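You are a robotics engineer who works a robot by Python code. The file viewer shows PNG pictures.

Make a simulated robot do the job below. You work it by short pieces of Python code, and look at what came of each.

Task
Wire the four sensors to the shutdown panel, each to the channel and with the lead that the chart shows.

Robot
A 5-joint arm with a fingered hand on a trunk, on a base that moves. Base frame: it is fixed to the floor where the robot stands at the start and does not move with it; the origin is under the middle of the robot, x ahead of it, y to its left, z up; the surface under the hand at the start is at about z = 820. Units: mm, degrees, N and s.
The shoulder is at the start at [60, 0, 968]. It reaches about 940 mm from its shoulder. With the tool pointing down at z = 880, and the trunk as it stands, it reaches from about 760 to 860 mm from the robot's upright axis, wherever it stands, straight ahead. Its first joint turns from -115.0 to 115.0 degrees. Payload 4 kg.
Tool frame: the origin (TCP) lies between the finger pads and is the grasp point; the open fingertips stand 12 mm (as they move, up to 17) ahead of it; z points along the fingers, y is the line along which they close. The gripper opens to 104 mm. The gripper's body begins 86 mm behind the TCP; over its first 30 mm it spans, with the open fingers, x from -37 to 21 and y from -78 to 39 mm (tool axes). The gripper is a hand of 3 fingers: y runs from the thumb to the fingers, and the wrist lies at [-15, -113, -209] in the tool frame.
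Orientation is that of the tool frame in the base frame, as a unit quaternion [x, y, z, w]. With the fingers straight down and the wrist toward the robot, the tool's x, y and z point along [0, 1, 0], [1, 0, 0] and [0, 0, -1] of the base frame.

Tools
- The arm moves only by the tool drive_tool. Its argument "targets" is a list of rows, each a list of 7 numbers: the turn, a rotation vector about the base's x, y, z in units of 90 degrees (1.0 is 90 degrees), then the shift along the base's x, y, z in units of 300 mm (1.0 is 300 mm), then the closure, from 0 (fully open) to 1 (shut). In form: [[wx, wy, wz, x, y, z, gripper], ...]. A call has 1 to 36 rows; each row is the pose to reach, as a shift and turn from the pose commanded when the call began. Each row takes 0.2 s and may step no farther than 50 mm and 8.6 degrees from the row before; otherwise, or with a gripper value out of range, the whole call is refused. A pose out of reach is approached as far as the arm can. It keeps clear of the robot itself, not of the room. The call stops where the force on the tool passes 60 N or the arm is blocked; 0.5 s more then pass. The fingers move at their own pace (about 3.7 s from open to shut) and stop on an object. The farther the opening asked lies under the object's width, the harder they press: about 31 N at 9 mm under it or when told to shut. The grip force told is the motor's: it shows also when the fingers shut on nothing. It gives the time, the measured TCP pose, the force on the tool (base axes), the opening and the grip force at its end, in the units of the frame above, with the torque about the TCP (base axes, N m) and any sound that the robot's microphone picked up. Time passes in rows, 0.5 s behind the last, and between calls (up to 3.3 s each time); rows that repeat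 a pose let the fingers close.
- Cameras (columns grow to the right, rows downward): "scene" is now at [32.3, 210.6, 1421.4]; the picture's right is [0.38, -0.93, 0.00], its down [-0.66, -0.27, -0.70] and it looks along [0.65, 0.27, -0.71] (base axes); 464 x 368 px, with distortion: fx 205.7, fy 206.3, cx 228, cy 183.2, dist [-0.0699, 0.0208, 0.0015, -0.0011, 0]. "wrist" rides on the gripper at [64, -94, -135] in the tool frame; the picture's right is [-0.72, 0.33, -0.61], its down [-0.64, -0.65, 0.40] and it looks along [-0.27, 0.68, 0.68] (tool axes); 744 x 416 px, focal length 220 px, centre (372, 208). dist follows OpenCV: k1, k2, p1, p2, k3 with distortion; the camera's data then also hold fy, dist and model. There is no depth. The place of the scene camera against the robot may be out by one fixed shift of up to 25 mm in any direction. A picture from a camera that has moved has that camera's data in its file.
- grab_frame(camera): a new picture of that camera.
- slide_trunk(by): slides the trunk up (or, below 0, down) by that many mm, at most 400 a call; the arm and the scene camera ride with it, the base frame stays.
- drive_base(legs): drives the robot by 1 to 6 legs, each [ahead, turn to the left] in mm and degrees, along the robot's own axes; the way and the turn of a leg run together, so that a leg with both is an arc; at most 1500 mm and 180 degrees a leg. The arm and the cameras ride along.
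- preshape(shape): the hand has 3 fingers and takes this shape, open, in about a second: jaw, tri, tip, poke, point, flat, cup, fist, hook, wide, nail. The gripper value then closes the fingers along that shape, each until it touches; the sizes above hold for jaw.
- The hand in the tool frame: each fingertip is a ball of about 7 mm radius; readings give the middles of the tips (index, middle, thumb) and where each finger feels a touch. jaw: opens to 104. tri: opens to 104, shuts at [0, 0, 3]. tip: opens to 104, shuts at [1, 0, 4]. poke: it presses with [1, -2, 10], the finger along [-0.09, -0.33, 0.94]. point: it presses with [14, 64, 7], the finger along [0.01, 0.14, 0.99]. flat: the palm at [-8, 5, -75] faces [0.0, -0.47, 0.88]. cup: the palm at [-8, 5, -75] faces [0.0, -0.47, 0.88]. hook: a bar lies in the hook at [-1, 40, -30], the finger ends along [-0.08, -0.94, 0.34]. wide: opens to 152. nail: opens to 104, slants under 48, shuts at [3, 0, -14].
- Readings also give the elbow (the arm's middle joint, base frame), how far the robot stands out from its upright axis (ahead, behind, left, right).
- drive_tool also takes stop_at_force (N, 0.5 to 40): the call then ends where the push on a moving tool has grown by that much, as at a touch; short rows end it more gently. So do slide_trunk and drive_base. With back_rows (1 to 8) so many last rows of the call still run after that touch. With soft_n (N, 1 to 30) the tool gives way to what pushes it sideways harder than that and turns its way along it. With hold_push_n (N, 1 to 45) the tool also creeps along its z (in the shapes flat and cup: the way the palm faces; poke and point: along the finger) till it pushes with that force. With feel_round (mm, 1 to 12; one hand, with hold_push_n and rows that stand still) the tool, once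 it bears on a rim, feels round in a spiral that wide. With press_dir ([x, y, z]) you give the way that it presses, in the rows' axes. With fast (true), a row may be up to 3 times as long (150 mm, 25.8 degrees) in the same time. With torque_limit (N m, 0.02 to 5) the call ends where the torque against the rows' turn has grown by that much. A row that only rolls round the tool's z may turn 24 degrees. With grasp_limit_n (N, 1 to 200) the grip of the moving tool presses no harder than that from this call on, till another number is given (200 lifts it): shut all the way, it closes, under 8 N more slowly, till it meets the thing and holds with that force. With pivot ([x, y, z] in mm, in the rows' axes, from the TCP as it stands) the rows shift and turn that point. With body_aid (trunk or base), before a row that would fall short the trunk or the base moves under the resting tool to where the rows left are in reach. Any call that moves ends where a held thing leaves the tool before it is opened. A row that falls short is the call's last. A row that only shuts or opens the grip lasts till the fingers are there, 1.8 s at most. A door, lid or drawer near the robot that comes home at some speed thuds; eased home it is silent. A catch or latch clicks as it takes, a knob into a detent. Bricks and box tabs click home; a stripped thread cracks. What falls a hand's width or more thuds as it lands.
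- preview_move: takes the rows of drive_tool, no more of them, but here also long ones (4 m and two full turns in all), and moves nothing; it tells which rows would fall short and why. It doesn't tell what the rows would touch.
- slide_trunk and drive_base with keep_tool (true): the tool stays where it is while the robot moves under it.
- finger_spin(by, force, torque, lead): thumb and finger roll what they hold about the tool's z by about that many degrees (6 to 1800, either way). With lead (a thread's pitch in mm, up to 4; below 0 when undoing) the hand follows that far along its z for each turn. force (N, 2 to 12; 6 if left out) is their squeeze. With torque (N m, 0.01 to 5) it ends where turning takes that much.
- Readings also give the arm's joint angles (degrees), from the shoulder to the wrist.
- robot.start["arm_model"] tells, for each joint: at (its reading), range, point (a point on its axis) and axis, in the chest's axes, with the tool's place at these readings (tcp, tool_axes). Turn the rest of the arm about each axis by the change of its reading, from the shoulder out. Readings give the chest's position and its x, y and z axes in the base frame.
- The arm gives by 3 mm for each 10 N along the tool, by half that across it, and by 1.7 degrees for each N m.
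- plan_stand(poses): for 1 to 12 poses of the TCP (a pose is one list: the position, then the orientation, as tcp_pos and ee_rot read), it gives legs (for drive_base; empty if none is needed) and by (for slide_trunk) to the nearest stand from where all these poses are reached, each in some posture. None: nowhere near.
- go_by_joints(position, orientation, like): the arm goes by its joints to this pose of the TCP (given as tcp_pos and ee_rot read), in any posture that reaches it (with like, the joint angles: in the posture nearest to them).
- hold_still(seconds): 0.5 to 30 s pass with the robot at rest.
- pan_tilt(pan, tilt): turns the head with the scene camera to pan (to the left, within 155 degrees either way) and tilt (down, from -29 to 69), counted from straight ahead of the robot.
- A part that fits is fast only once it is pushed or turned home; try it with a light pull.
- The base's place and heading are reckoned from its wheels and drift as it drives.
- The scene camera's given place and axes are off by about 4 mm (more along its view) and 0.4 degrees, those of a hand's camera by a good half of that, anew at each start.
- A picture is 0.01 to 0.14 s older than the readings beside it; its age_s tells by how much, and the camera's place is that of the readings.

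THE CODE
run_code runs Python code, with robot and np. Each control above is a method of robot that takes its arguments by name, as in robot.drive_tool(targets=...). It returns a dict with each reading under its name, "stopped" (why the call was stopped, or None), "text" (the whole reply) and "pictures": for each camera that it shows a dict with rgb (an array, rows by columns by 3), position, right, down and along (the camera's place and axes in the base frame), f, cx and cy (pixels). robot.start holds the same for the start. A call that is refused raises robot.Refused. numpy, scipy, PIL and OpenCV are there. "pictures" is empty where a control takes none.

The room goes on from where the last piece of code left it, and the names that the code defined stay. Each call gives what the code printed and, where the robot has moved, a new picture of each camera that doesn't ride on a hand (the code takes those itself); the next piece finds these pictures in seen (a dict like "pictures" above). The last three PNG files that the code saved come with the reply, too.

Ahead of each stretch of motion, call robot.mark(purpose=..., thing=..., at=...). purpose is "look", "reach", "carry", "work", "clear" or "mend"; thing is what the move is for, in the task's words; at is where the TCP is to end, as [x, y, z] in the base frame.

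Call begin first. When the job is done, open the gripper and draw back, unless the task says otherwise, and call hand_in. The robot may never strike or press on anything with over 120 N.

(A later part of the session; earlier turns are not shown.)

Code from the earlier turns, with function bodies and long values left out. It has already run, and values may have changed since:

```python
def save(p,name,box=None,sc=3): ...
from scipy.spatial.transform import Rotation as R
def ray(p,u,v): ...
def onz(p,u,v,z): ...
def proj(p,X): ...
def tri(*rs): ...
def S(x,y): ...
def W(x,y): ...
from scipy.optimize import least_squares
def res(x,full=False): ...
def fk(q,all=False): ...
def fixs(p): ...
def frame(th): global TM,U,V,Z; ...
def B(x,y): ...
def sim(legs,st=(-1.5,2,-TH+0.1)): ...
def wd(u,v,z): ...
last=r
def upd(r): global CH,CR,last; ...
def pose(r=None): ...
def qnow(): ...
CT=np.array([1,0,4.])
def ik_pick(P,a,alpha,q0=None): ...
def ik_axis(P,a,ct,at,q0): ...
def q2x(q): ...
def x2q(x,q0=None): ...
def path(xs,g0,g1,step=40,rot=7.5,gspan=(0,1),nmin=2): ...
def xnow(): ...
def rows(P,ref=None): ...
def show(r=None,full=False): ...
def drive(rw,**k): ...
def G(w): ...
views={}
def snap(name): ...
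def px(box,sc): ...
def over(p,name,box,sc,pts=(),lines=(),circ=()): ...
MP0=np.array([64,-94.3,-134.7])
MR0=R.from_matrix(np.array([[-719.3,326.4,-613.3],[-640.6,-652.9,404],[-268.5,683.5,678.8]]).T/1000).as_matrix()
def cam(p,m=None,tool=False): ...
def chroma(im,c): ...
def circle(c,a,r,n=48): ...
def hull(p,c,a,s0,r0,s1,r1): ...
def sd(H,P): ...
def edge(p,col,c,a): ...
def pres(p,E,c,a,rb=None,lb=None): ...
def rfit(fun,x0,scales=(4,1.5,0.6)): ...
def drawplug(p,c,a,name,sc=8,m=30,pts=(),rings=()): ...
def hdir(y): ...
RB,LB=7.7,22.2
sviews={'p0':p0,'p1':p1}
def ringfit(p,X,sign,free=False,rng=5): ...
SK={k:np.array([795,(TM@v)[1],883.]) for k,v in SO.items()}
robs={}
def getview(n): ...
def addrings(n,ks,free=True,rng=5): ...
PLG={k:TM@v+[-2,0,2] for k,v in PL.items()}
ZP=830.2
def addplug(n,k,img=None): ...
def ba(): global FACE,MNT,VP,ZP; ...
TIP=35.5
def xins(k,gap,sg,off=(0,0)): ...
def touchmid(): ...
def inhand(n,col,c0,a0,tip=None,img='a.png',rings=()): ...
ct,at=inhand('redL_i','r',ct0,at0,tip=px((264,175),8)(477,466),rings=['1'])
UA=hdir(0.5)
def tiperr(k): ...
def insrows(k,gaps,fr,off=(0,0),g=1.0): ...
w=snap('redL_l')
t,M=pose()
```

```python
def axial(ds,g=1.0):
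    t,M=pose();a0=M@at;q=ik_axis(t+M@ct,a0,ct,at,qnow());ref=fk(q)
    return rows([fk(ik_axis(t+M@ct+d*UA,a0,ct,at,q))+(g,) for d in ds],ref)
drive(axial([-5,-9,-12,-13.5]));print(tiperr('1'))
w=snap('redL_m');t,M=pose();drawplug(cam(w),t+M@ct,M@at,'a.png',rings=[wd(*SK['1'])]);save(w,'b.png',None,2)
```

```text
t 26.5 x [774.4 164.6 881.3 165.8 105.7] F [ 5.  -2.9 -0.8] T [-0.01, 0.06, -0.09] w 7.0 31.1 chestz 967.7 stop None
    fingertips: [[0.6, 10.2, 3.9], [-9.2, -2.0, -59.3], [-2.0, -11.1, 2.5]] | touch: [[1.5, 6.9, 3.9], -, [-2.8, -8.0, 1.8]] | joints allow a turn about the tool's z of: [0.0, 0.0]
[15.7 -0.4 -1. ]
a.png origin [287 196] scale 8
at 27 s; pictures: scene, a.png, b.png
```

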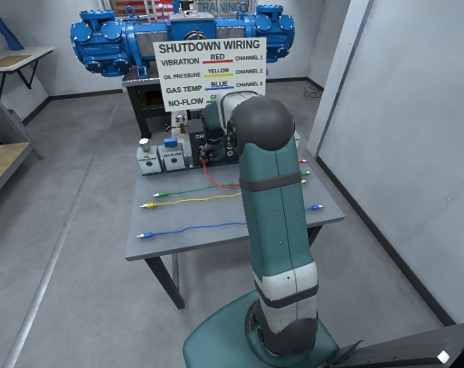

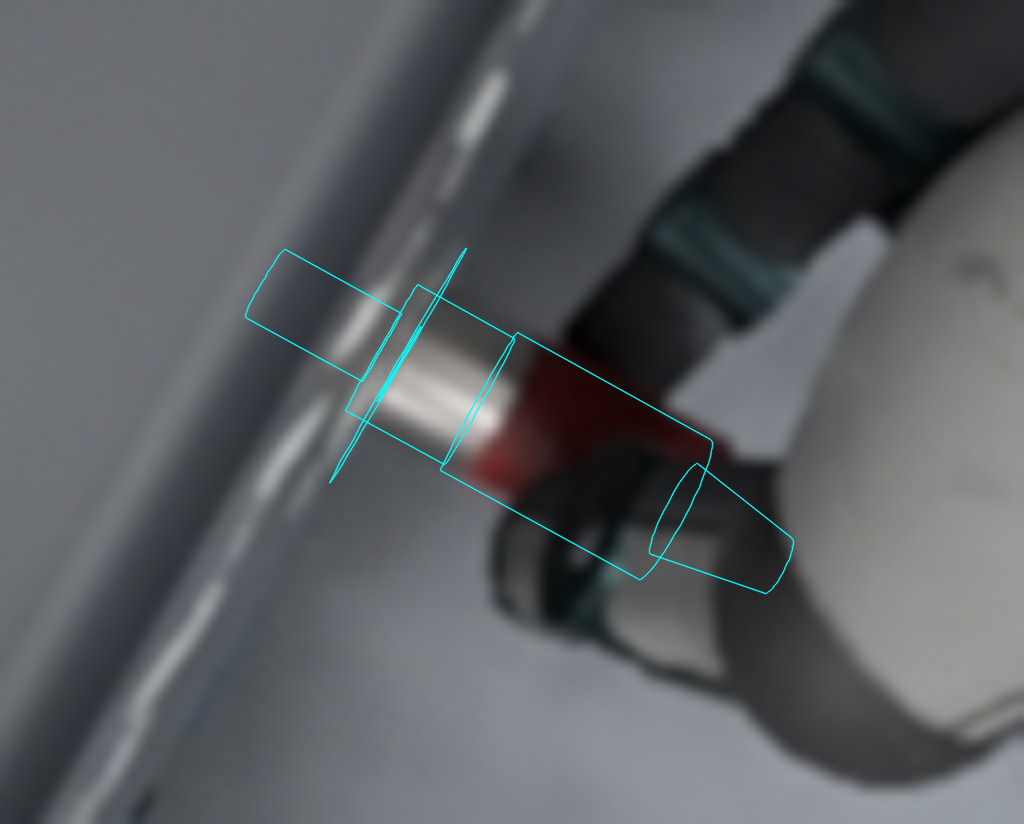

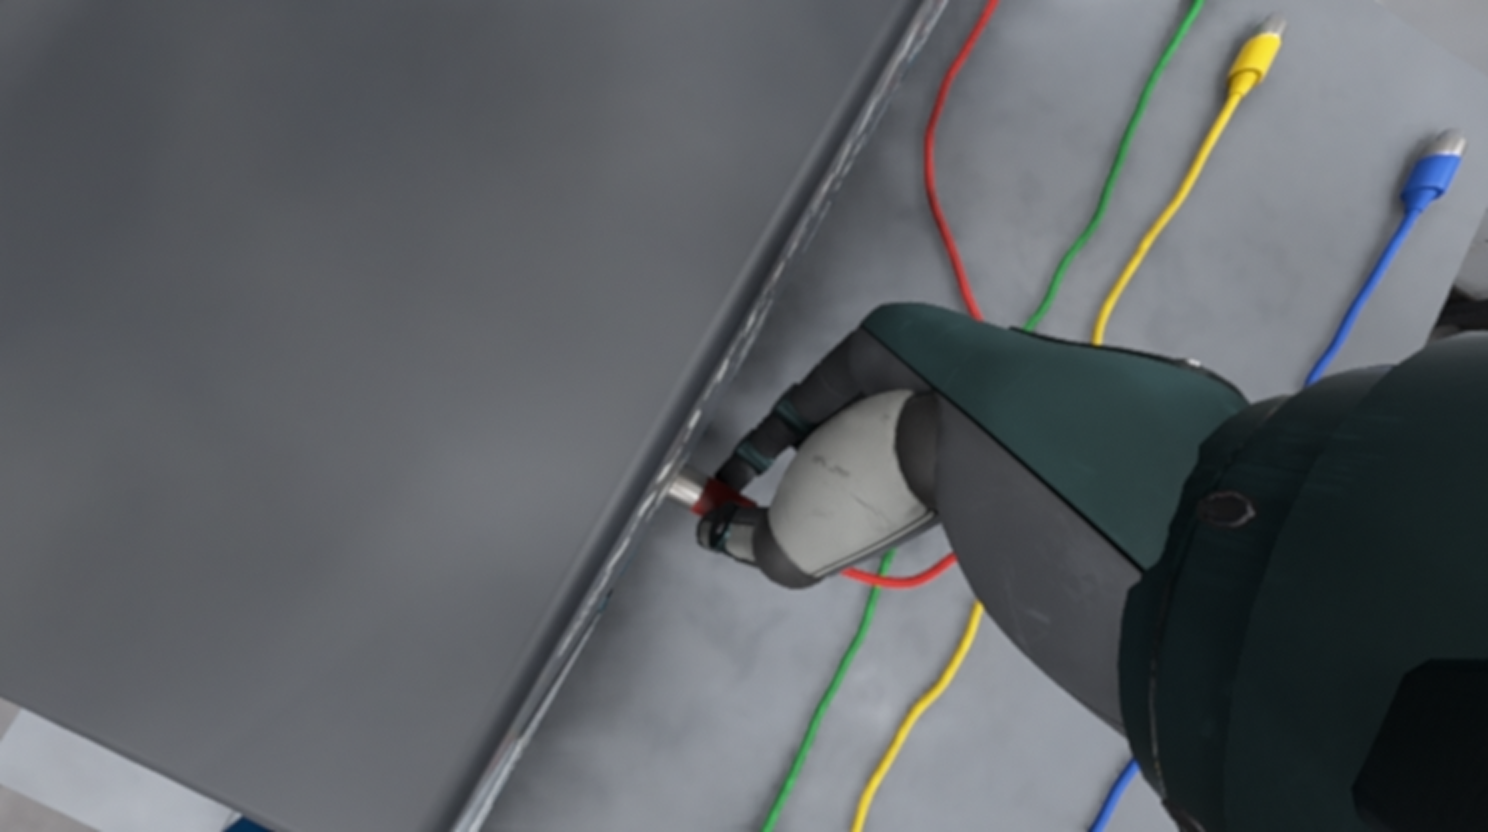

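```python
def xofpose(t,M):
    f=least_squares(lambda q:np.r_[fk(q)[0]+fk(q)[1]@CT-t-M@CT,5*R.from_matrix(fk(q)[1]@M.T).as_rotvec()],qnow());return q2x(f.x)
GO=G(35)
def release(thing):
    t,M=pose();robot.mark(purpose='clear',thing=thing,at=list(t-45*M[:,2]))
    drive([[0,0,0,0,0,0,GO]])
def away():
    x0=xnow();M=pose()[1];d=np.r_[-TM@M[:,2],0,0];return [x0,x0+25*d,x0+60*d+[-10,0,5,0,0]]
sc_=fixs(robot.grab_frame(camera='scene')['pictures']['scene'])
over(sc_,'c.png',(270,135,340,215),10,pts=[wd(*PLG[k]) for k in ['redR','greenR','yelR','blueR']])
release('red lead, plug in channel 1')
xp=q2x(ik_pick(wd(*PLG['redR']),hdir(-87),3));xh=xp+[-12,10,45,0,0]
A=away();mid=(A[-1]+xh)/2;mid[0]=700;mid[2]=950
rw=rows(path(A+[mid,xh+[-20,25,50,0,0],xh],GO,GO,step=45,rot=8))
pv=robot.preview_move(targets=rw)['text'];print(len(rw),pv)
if pv.startswith('every') and last['grip_width']>28:
    robot.mark(purpose='reach',thing='red lead, right plug',at=list(fk(x2q(xp))[0]))
    drive(rw);print(xh)
    w=snap('redR_h');save(w,'b.png',None,2)
```

```text
t 28.6 x [774.7 164.5 881.2 165.8 105.6] F [-0.4 -1.  -0.2] T [0.0, 0.03, 0.02] w 35.8 0.1 chestz 967.9 stop None
    mean force: [0.79, -0.18, -0.16] | fingertips: [[-0.1, 25.1, 3.8], [-9.1, -4.1, -48.3], [-0.7, -26.6, 2.7]] | joints allow a turn about the tool's z of: [0.0, 0.0]
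18 every row is in reach
fingertips at the last pose, as now bent (base frame): [[782.0, 102.0, 878.0], [746.0, 102.0, 926.0], [737.0, 78.0, 877.0]]
t 32.7 x [ 731.  -226.2  875.7  132.3  -39.6] F [ 0.4  1.  -0.7] T [-0.01, -0.04, -0.02] w 35.8 0.0 chestz 967.9 stop None
    fingertips: [[-0.1, 25.1, 3.8], [-9.1, -4.1, -48.3], [-0.6, -25.0, 3.3]] | joints allow a turn about the tool's z of: [0.0, 0.0]
[ 734.9 -227.9  874.3  132.2  -39.5]
at 33 s; pictures: scene, c.png, b.png
```

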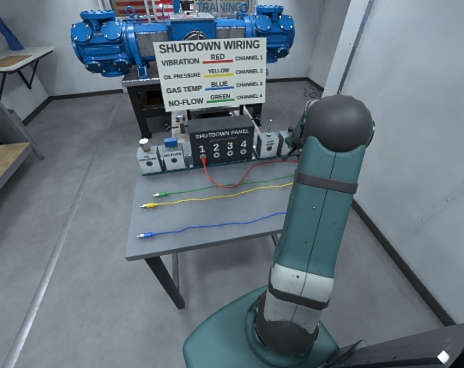

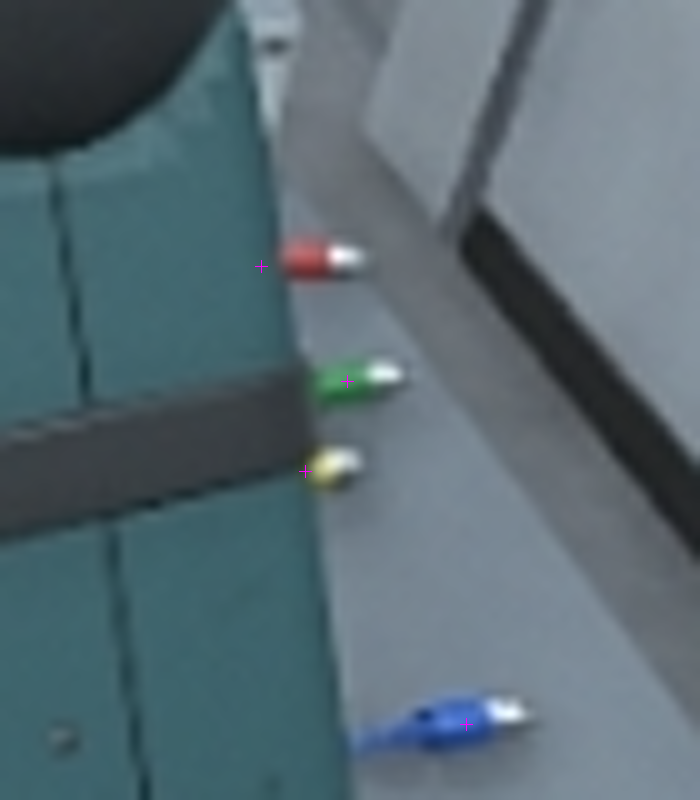

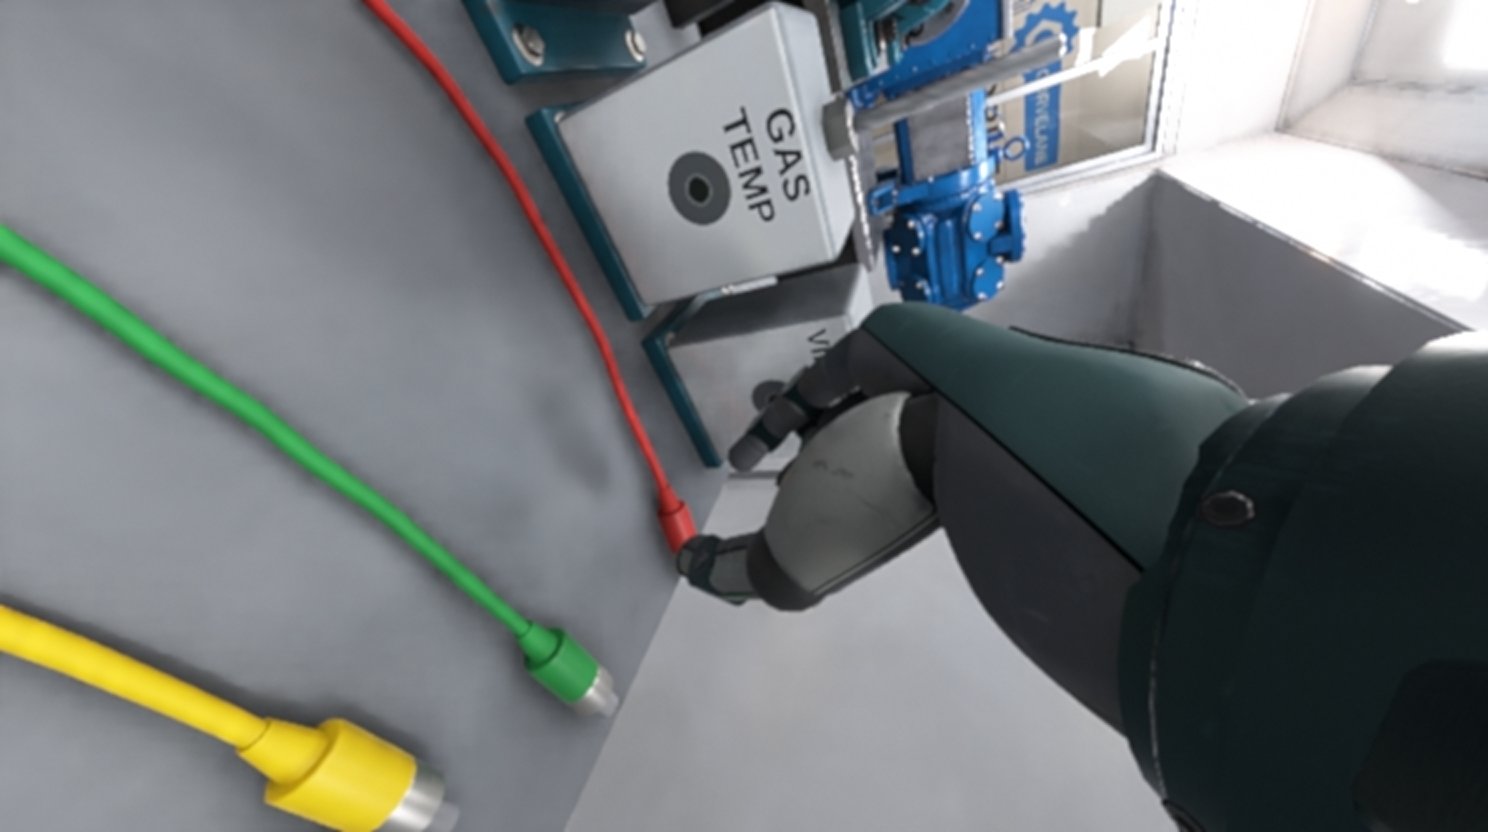

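```python
def locate(n,col,c0,y0,img=None,z=None):
    p=getview(n);z=z or ZP;E=edge(p,col,wd(c0[0],c0[1],z),hdir(y0))
    f=rfit(lambda x:pres(p,E,wd(x[0],x[1],z),hdir(x[2])),[*c0[:2],y0])
    c=wd(*f.x[:2],z);print(n,col,f.x,'inl',(abs(f.fun)<.6).sum())
    if img: drawplug(p,c,hdir(f.x[2]),img,m=25)
    return c,f.x[2]
addrings('redR_h',['gas']);addrings('redR_h',['vib'],free=False,rng=2)
addplug('redR_h','greenR');addplug('redR_h','yelR')
ba()
c0=TM@onz(cam(w),*W(679,527),ZP)
Pk,yk=locate('redR_h','r',c0,-95,'a.png')
print('edge',TM@onz(cam(w),*W(566,830),ZP-7.7),TM@onz(cam(w),*W(724,482),ZP-7.7))
over(cam(w),'b.png',(310,50,420,230),6,lines=[circle(wd(*SK[k]),U,r_) for k in ['gas','vib'] for r_ in (4.2,13)])
```

```text
redR_h gas [348.9  94.5] [-0.7  2.1] 12.6 1.95
redR_h vib [387.5 199.9] [-0.5  1.1] 12.8 0.73
redR_h greenR [ 667.5 -242.8  -89.5] inl 162
redR_h yelR [ 621.5 -201.7  -89.6] inl 331
cost 16.0 100 mount [-1.3 -0.1 -0.7] [-29.2   5.5 -12.9] face [ -0.4 794.  883.1 794.2 883.2 829.5]
{'1': [793.5, 166.5, 883.1], '2': [793.8, 108.3, 883.1], '3': [794.2, 50.4, 883.1], '4': [794.5, -7.6, 883.2], 'blueR': [489.9, -201.9, 829.6], 'gas': [795.4, -125.0, 883.1], 'greenL': [663.7, 340.9, 829.5], 'greenR': [667.5, -242.3, 829.5], 'nof': [792.8, 284.7, 883.2], 'oil': [792.1, 384.0, 883.3], 'redL': [714.5, 341.7, 829.5], 'redR': [746.0, -239.1, 829.5], 'vib': [796.3, -225.0, 883.2], 'yelL': [618.0, 382.7, 829.5], 'yelR': [621.5, -201.2, 829.3]}
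redR_h r [ 749.3 -259.5 -103.2] inl 90
a.png origin [301 212] scale 8
edge [ 631.8 -296.1  821.8] [ 808.5 -293.1  821.8]
at 33 s; pictures: a.png, b.png
```

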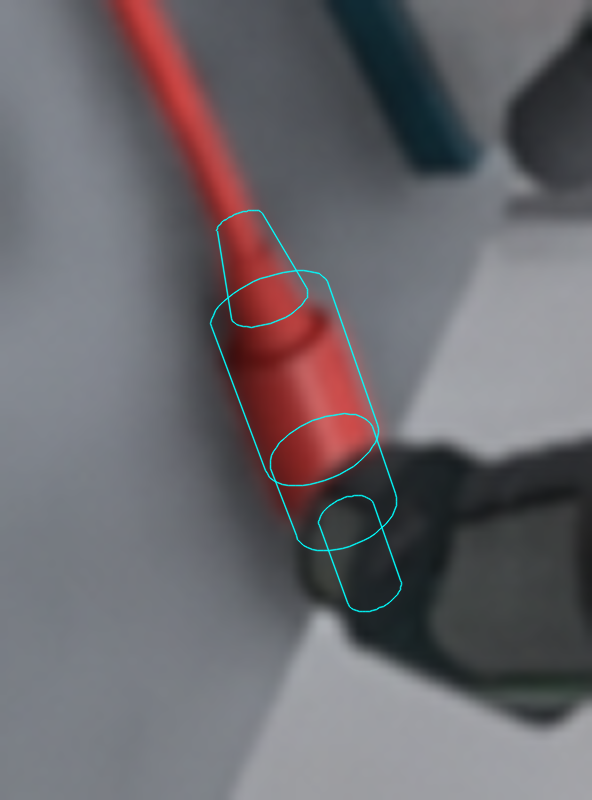

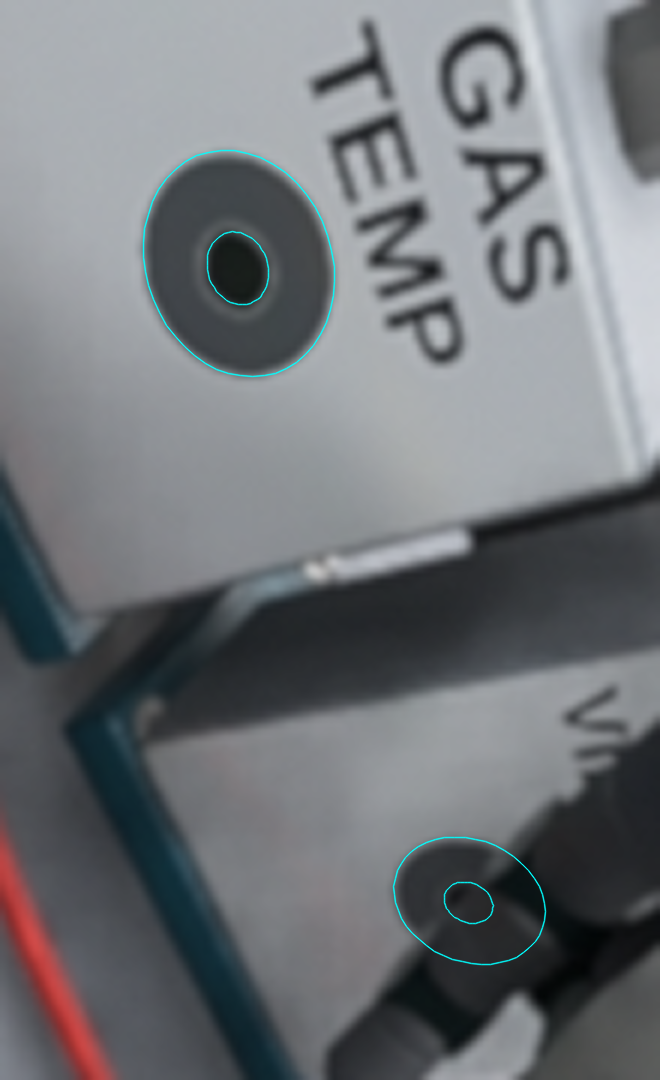

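```python
def locate(n,col,c0,y0,img=None,z=None,rear=None):
    p=getview(n);z=z or ZP
    if rear is not None: c0=TM@(onz(p,*rear,z)+LB/2*hdir(y0))
    E=edge(p,col,wd(c0[0],c0[1],z),hdir(y0));x=np.array([*c0[:2],y0]);fun=lambda x,E:pres(p,E,wd(x[0],x[1],z),hdir(x[2]))
    for th in (3,1.5,1,.8):
        r_=fun(x,E);Ei=E[(r_>-th)&(r_<1.5*th)];f=rfit(lambda x:fun(x,Ei),x,(th/2,));x=f.x
    c=wd(*x[:2],z);print(n,col,x,'inl',(abs(f.fun)<.6).sum())
    if img: drawplug(p,c,hdir(x[2]),img,m=25)
    return c,x[2]
Pk,yk=locate('redR_h','r',None,-100,'a.png',rear=px((301,212),8)(278,335))
print([TM@onz(cam(w),*W(*a),ZP-2) for a in [(664,487),(648,450),(625,400)]])
for al in (0,3,6):
    q=ik_pick(Pk,hdir(yk),al);M=fk(q)[1];print(al,q,np.degrees(np.arcsin((M.T@hdir(yk))[2])),[TM@(fk(q)[0]+M@x) for x in np.array([[0,32,4],[5,43,-40],[5,41,-80]])])
```

```text
redR_h r [ 748.5 -262.9 -101.5] inl 97
a.png origin [302 216] scale 8
[array([ 755.2, -243.1,  827.5]), array([ 758.6, -221. ,  827.5]), array([ 762. , -193.4,  827.5])]
0 [ 46.   38.4  86.3  15.8 -23.9] 14.907608820809301 [array([ 779.6, -270.3,  829.8]), array([ 793.6, -256.6,  871. ]), array([ 793.7, -246.1,  909.6])]
3 [ 46.   37.3  89.6  10.5 -23.8] 15.909666876546707 [array([ 779.6, -270.2,  831.4]), array([ 791.6, -255.5,  872.9]), array([ 789.9, -243.9,  911.2])]
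6 [ 46.   36.4  92.6   5.2 -23.7] 16.865814776407184 [array([ 779.4, -270.2,  833.1]), array([ 789.5, -254.3,  874.7]), array([ 785.9, -241.8,  912.6])]
at 33 s; pictures: a.png
```

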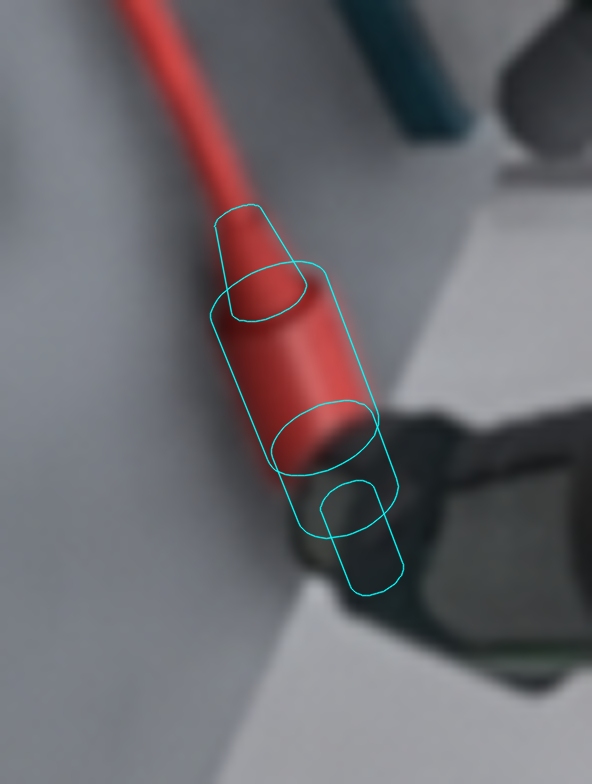

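```python
Pk=Pk+1.5*hdir(yk)
xp=q2x(ik_pick(Pk,hdir(yk),4))
robot.mark(purpose='reach',thing='red lead, right plug',at=list(fk(x2q(xp))[0]))
drive(rows(path([xnow(),xp+[-1,2,32,0,0],xp+[0,0,11,0,0]],GO,GO,step=20),fk(x2q(xnow()))),stop_at_force=5);print(xp)
w=snap('redR_g');Pk,yk=locate('redR_g','r',TM@Pk,yk,'a.png');save(w,'b.png',None,2)
```

```text
t 35.4 x [ 747.2 -264.2  838.8  136.4  -23.8] F [-0.7  0.4 -0.1] T [0.0, -0.02, 0.04] w 35.8 0.0 chestz 967.9 stop None
    fingertips: [[-0.1, 25.1, 3.8], [-9.1, -4.1, -48.3], [-0.6, -25.0, 3.3]] | joints allow a turn about the tool's z of: [0.0, 0.0]
[ 748.2 -264.4  829.5  136.3  -24. ]
redR_g r [ 745.8 -261.  -103. ] inl 129
a.png origin [301 203] scale 8
at 35 s; pictures: scene, a.png, b.png
```

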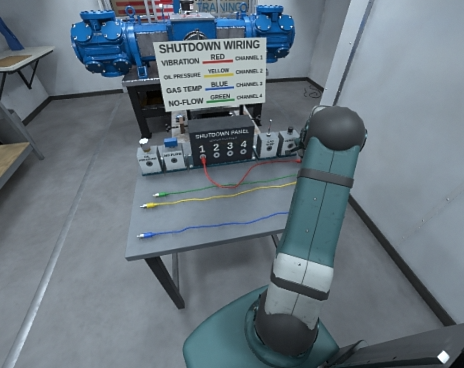

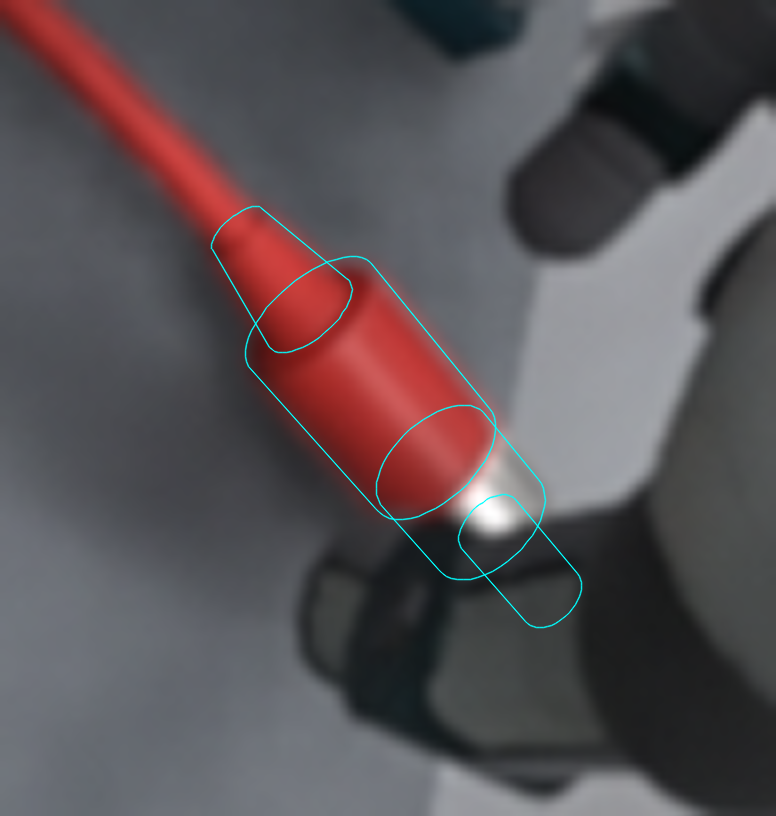

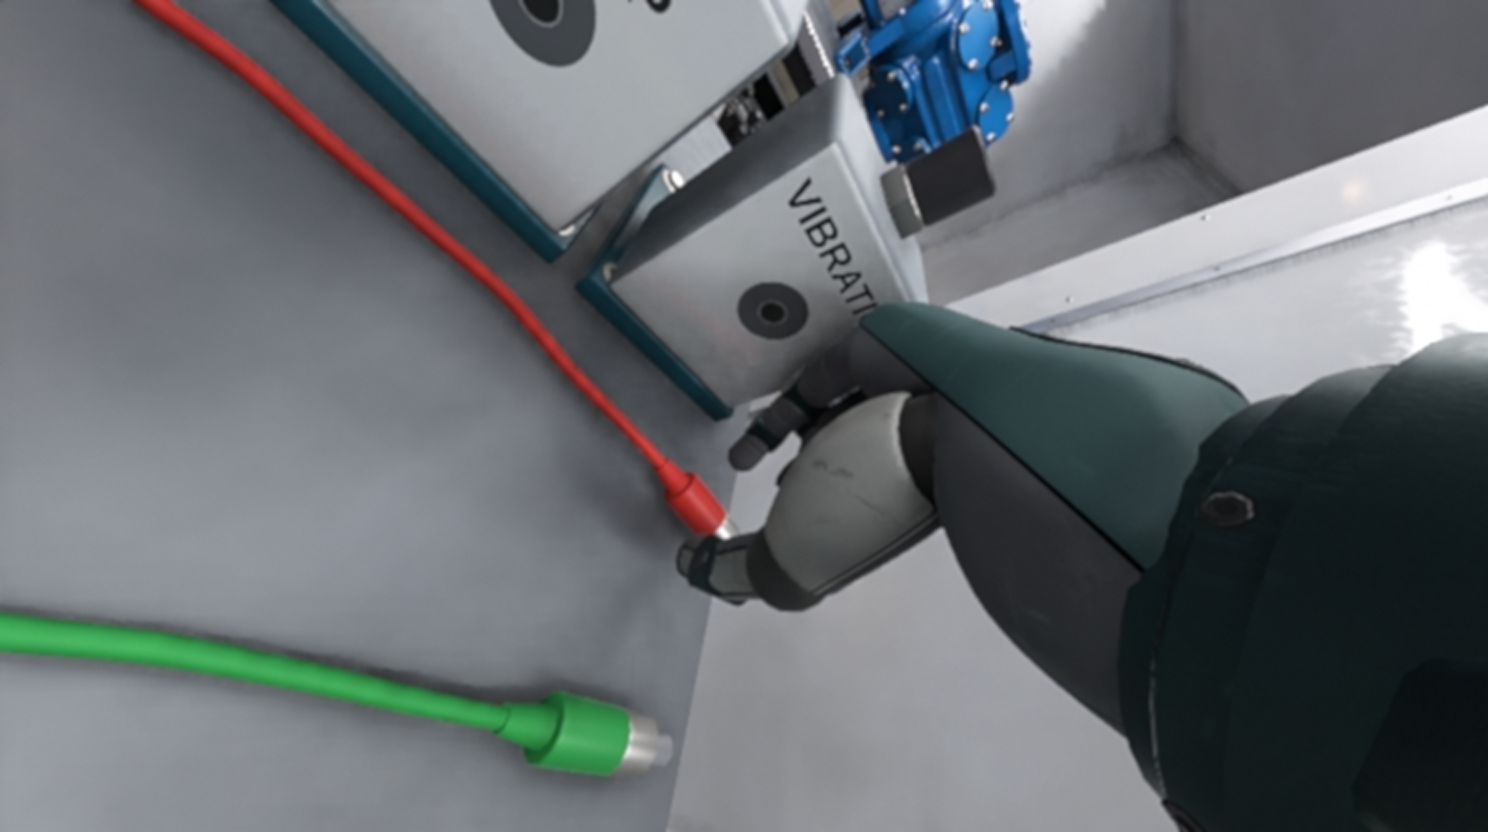

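```python
for n,p in views.items(): print(n,TM@(p['position']-cam(p,np.zeros(6))['position']))
del robs['redR_h','vib']
addrings('redR_g',['vib']);addplug('redR_g','greenR');ba()
print(VP['redR_h'],VP['redR_g'])
Pk,yk=locate('redR_g','r',TM@Pk,yk)
def grasp(Pk,yk,al,dz=0.7):
    xp=q2x(ik_pick(Pk,hdir(yk),al))+[0,0,dz,0,0];x0=xnow()
    P=path([x0,xp+[0,0,0.4*(x0[2]-xp[2]),0,0],xp],GO,GO,step=14)
    drive(rows(P,fk(x2q(x0))));print('goal',xp)
grasp(Pk,-102.3,3)
w=snap('redR_g2');Pk2,yk2=locate('redR_g2','r',TM@Pk,yk,'a.png')
if abs(xnow()[2]-ZP)<2 and np.linalg.norm(xnow()[:2]-(TM@Pk2)[:2])<4:
    drive([[0,0,0,0,0,0,1.0]]);w=snap('redR_c');drawplug(cam(w),Pk2,hdir(yk2),'b.png')
```

```text
redL_h [-0.2  2.1  0.1]
w1 [-0.1 -0.9  0.9]
redL_g [ 1.3  1.  -0.6]
redL_c [ 1.4  0.8 -0.6]
w0 [-0.5 -0.9 -0.8]
redL_i [ 0.8 -0.1 -0.3]
redL_j [0.6 0.7 0.1]
redL_k [-0.6  1.  -1.5]
redL_l [ 1.1 -0.1 -1. ]
redL_m [-0.  -0.5  0.1]
redR_h [-1.3  1.4 -0. ]
redR_g [0.8 1.1 1.2]
redR_g vib [385.8 155.7] [-2.  1.] 12.7 1.58
redR_g greenR [ 666.2 -241.   -89.7] inl 255
cost 20.0 102 mount [-1.3  0.1 -0.7] [-34.4   5.5  -8.7] face [ -0.3 793.8 883.  794.  882.9 829.5]
{'1': [793.4, 166.4, 883.0], '2': [793.7, 108.2, 883.0], '3': [793.9, 50.4, 883.0], '4': [794.2, -7.6, 883.0], 'blueR': [489.5, -201.4, 829.6], 'gas': [795.0, -124.9, 882.9], 'greenL': [663.8, 341.0, 829.5], 'greenR': [667.0, -241.8, 829.6], 'nof': [793.0, 284.6, 883.0], 'oil': [792.5, 383.9, 883.0], 'redL': [714.5, 341.7, 829.5], 'redR': [745.4, -238.9, 829.5], 'vib': [795.6, -224.9, 882.9], 'yelL': [618.2, 382.8, 829.5], 'yelR': [621.2, -200.8, 829.3]}
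[-0.6  0.2 -0.3  0.  -0.  -0.1] [ 0.6 -0.1  0.6  0.  -0.  -0. ]
redR_g r [ 745.9 -261.1 -103.1] inl 129
t 36.2 x [ 745.8 -261.7  831.9  137.4  -23.2] F [ 0.5  0.7 -0.6] T [0.01, 0.0, -0.01] w 35.8 0.1 chestz 967.9 stop None
    fingertips: [[-0.1, 25.1, 3.8], [-9.1, -4.1, -48.3], [-0.6, -25.0, 3.3]] | joints allow a turn about the tool's z of: [0.0, 0.0]
goal [ 745.9 -261.1  830.2  137.6  -22.8]
redR_g2 r [ 748.7 -262.9 -102.8] inl 147
a.png origin [313 200] scale 8
at 36 s; pictures: scene, a.png
```

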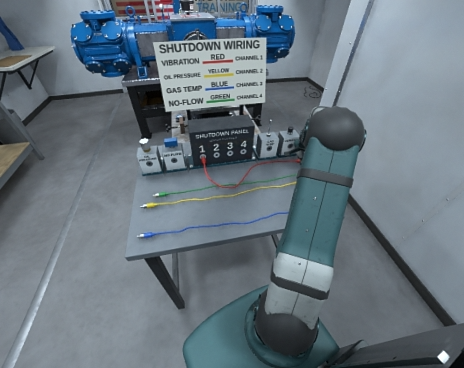

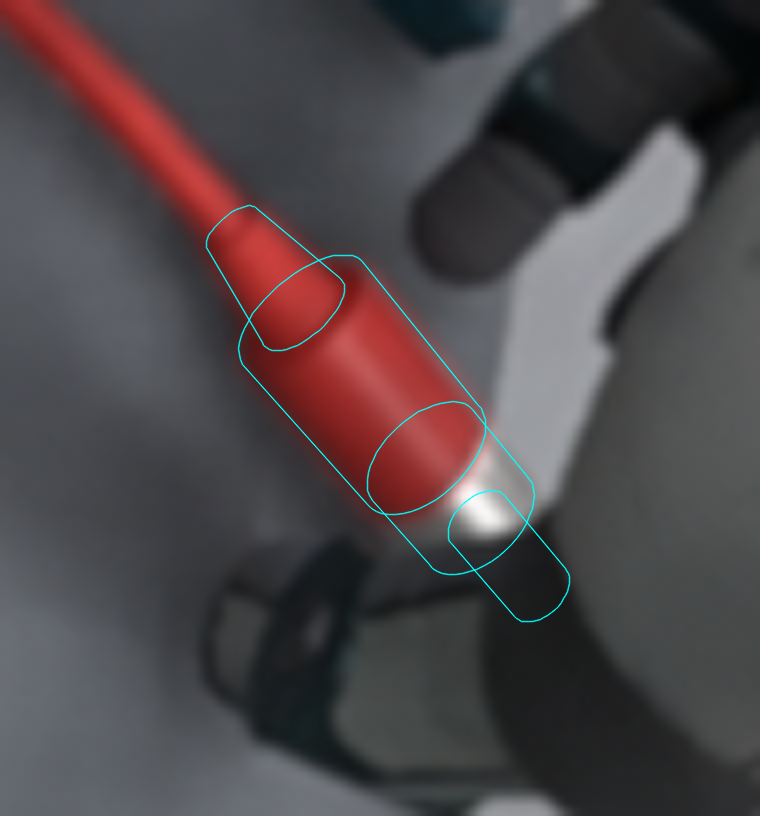

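```python
for p in views.values(): p.setdefault('raw',p['pose'])
def blend(p,l,lr):
    t,M=p['raw'];C=R.from_matrix(np.array([p['right'],p['down'],p['along']]).T).as_matrix();M2=C@MR0.T;t2=p['position']-M2@MP0
    p['pose']=(t+l*(t2-t),R.from_rotvec(lr*R.from_matrix(M2@M.T).as_rotvec()).as_matrix()@M)
addrings('redR_g2',['vib']);addplug('redR_g2','greenR')
for l,lr in ((0,0),(.5,.5),(1,1)):
    for p in views.values(): blend(p,l,lr)
    print(l,lr);ba()
    for n in ['redR_h','redR_g','redR_g2']: locate(n,'r',TM@Pk2,yk)
    t,M=w['pose'];print('pinch',TM@(t+M@CT),TM@VP['redR_g2'][:3])
```

```text
redR_g2 vib [397.3 151.4] [ 0.9 -1.3] 12.7 1.55
redR_g2 greenR [ 668.3 -242.6  -89.9] inl 264
0 0
cost 23.0 106 mount [-1.4 -0.  -0.6] [-29.9   5.1 -11.7] face [ -0.3 793.9 883.1 794.2 883.1 829.5]
{'1': [793.4, 166.5, 883.1], '2': [793.8, 108.3, 883.1], '3': [794.1, 50.4, 883.0], '4': [794.4, -7.5, 883.1], 'blueR': [489.8, -201.8, 829.6], 'gas': [795.3, -124.9, 883.0], 'greenL': [663.8, 340.9, 829.5], 'greenR': [667.4, -242.1, 829.5], 'nof': [792.9, 284.7, 883.1], 'oil': [792.3, 383.9, 883.1], 'redL': [714.5, 341.7, 829.5], 'redR': [745.9, -239.0, 829.5], 'vib': [796.1, -224.9, 883.0], 'yelL': [618.1, 382.7, 829.5], 'yelR': [621.5, -201.0, 829.3]}
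redR_h r [ 748.5 -262.8 -101.6] inl 97
redR_g r [ 745.8 -261.  -103.1] inl 128
redR_g2 r [ 748.6 -262.9 -102.7] inl 147
pinch [ 745.8 -261.7  831.9] [-0.7  0.1 -0.3]
0.5 0.5
cost 13.1 106 mount [-1.7 -0.2 -0.3] [-20.8   4.9  -4.5] face [ -0.3 794.1 882.9 794.5 882.8 829.2]
{'1': [793.7, 166.7, 882.9], '2': [794.0, 108.6, 882.9], '3': [794.2, 50.7, 882.9], '4': [794.5, -7.2, 882.9], 'blueR': [489.8, -201.2, 829.3], 'gas': [795.4, -124.6, 882.7], 'greenL': [664.3, 341.5, 829.2], 'greenR': [667.3, -241.8, 829.2], 'nof': [793.4, 285.0, 882.8], 'oil': [792.8, 384.5, 882.8], 'redL': [715.0, 342.2, 829.2], 'redR': [745.8, -238.7, 829.2], 'vib': [796.1, -224.6, 882.8], 'yelL': [618.7, 383.1, 829.2], 'yelR': [621.3, -200.6, 829.1]}
redR_h r [ 747.9 -262.2 -101.7] inl 97
redR_g r [ 746.8 -261.4 -102.9] inl 140
redR_g2 r [ 748.8 -262.7 -102.6] inl 144
pinch [ 746.1 -261.4  831.7] [-1.1  0.4 -0.2]
1 1
cost 14.9 106 mount [-2.1 -0.3  0. ] [-9.7  4.   1.6] face [ -0.3 794.4 882.7 794.8 882.5 829. ]
{'1': [794.0, 167.0, 882.7], '2': [794.2, 108.9, 882.7], '3': [794.5, 51.1, 882.7], '4': [794.7, -6.9, 882.8], 'blueR': [490.0, -200.7, 829.1], 'gas': [795.7, -124.3, 882.5], 'greenL': [664.7, 342.0, 828.9], 'greenR': [667.4, -241.5, 828.9], 'nof': [793.9, 285.3, 882.5], 'oil': [793.3, 385.1, 882.5], 'redL': [715.5, 342.8, 829.0], 'redR': [745.9, -238.4, 829.0], 'vib': [796.4, -224.4, 882.5], 'yelL': [619.1, 383.6, 828.9], 'yelR': [621.3, -200.4, 828.9]}
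redR_h r [ 747.2 -261.3 -101.8] inl 97
redR_g r [ 747.8 -261.8 -102.8] inl 143
redR_g2 r [ 749.  -262.5 -102.4] inl 145
pinch [ 746.3 -261.2  831.5] [-1.2  0.6  0. ]
at 36 s; pictures: none, as the robot has not moved
```

```python
for p in views.values(): blend(p,.65,.6)
_ba=ba
import io,contextlib
def ba(quiet=True):
    global CUR
    b=io.StringIO()
    with contextlib.redirect_stdout(b): _ba()
    print(b.getvalue().split('\n')[0] if quiet else b.getvalue())
    if CURN in VP: CUR=vpose(CURN)
def vpose(n):
    t,M=views[n]['pose'];d=VP.get(n,np.zeros(6));return t+d[:3],R.from_rotvec(np.radians(d[3:])).as_matrix()@M
def getview(n): return cam(dict(views[n],pose=vpose(n))) if n in views else fixs(sviews[n])
def rawpose(r): return np.array(r['tcp_pos']),R.from_quat(r['ee_rot']).as_matrix()
def pose(r=None): return CUR
def snap(name):
    global CUR,CURN
    p=dict(robot.grab_frame(camera='wrist')['pictures']['wrist'])
    ims=[p['rgb'].astype(float)]+[robot.grab_frame(camera='wrist')['pictures']['wrist']['rgb'].astype(float) for i in range(2 if name else 0)]
    p['rgb']=np.mean(ims,0).round().astype(np.uint8);p['raw']=rawpose(last);blend(p,.65,.6);p['tips']=last['fingertips']
    if name: views[name]=p
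    CUR=p['pose'];CURN=name;return p
def drive(rw,**k):
    r=robot.drive_tool(targets=rw,**k);upd(r);snap(None);show();return r
def rel(P): return rows(P,fk(x2q(xnow())))
CURN='redR_g2';ba()
Pk,yk=locate('redR_g2','r',TM@Pk2,yk)
x0=xnow();xp=q2x(ik_pick(Pk+0.8*U,hdir(yk),3))+[0,0,.5,0,0];print(x0,xp)
drive(rel([fk(x2q(xp))+(G(28),),fk(x2q(xp))+(1,)]))
w=snap('redR_c');drawplug(cam(w),Pk,hdir(yk),'b.png')
```

```text
cost 12.3 106 mount [-1.8 -0.2 -0.2] [-17.9   4.9  -2.3] face [ -0.3 794.2 882.9 794.6 882.7 829.1]
redR_g2 r [ 747.6 -262.  -102.7] inl 140
[ 745.  -260.9  831.5  137.3  -23.3] [ 748.4 -262.   829.6  137.7  -22.2]
t 38.1 x [ 748.3 -262.7  830.2  137.6  -22.2] F [-0.2 -1.1  0. ] T [0.05, -0.01, 0.01] w 7.1 30.9 chestz 967.9 stop None
    fingertips: [[1.1, 10.9, 3.8], [-7.9, -2.7, -52.0], [0.3, -11.9, 2.8]] | touch: [[1.5, 6.9, 3.4], -, [-0.7, -7.4, 3.0]] | joints allow a turn about the tool's z of: [0.0, 0.0]
b.png origin [306 197] scale 8
at 38 s; pictures: scene, b.png
```

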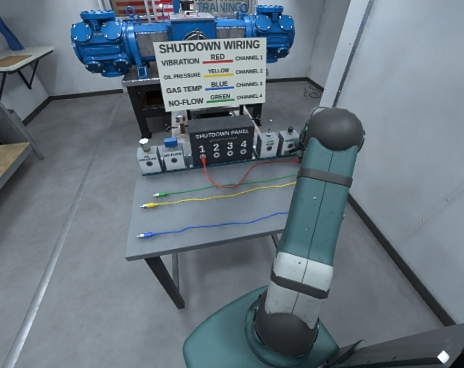

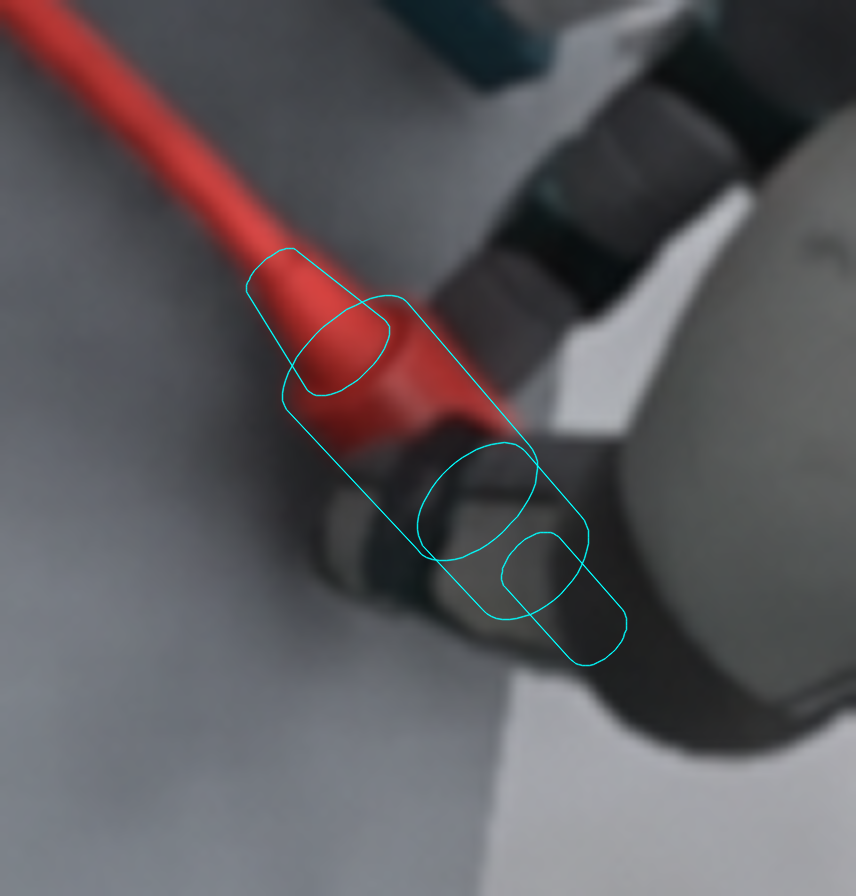

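```python
UA=hdir(0.35)
t,M=pose();ct0=M.T@(Pk-t);at0=M.T@hdir(yk);print(ct0,at0*100)
ct,at=inhand('redR_c','r',ct0,at0,img='c.png')
xi=xins('vib',14,-1);x0=xnow()
robot.mark(purpose='carry',thing='red lead, plug for the vibration sensor',at=list(fk(x2q(xins('vib',-13,-1)))[0]))
mid=(x0+xi)/2;mid[0]=715;mid[2]=885
rw=rel(path([x0,x0+[-8,0,35,0,0],mid,xi+[-22,0,0,0,0],xi],1,1,step=30))
pv=robot.preview_move(targets=rw)['text'];print(len(rw),pv)
if pv.startswith('every'):
    drive(rw);print(xi)
    w=snap('redR_i');ct1,at1=inhand('redR_i','r',ct,at,rings=['vib']);save(w,'b.png',None,2)
```

```text
[ 1.8 -0.9  4.9] [-96.7   0.2  25.5]
inhand [ 0.1  0.2 -1.  -1.1  0.8] c [ 1.9 -0.7  3.9] a [-97.   -1.6  24.2] 91
c.png origin [306 196] scale 8
17 every row is in reach
fingertips at the last pose, as now bent (base frame): [[772.0, 108.0, 875.0], [756.0, 131.0, 927.0], [779.0, 94.0, 891.0]]
t 39.1 x [ 737.  -257.8  864.7  141.7  -36. ] F [0.9 0.1 0.5] T [0.01, 0.02, 0.01] w 0.0 20.5 chestz 967.9 stop stopped in row 3: the held thing left the tool; the commanded pose is now the measured one
    fingertips: [[1.2, 4.6, 4.1], [-8.3, -4.2, -47.2], [-3.0, -5.8, 3.3]] | joints allow a turn about the tool's z of: [0.0, 0.0] | stopped in row 3: the held thing left the tool; the commanded pose is now the measured one
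[ 747.6 -224.2  882.3  168.4 -124. ]
inhand [-0.2  0.4 -0.3 -0.2  0. ] c [ 1.7 -0.3  3.6] a [-97.   -1.9  24.1] 30
a.png origin [307 124] scale 8
tip-socket [-60.7 -67.6 -13.3] axis [ -2.1 -56.8   7.5]
at 39 s; pictures: scene, c.png, a.png, b.png
```

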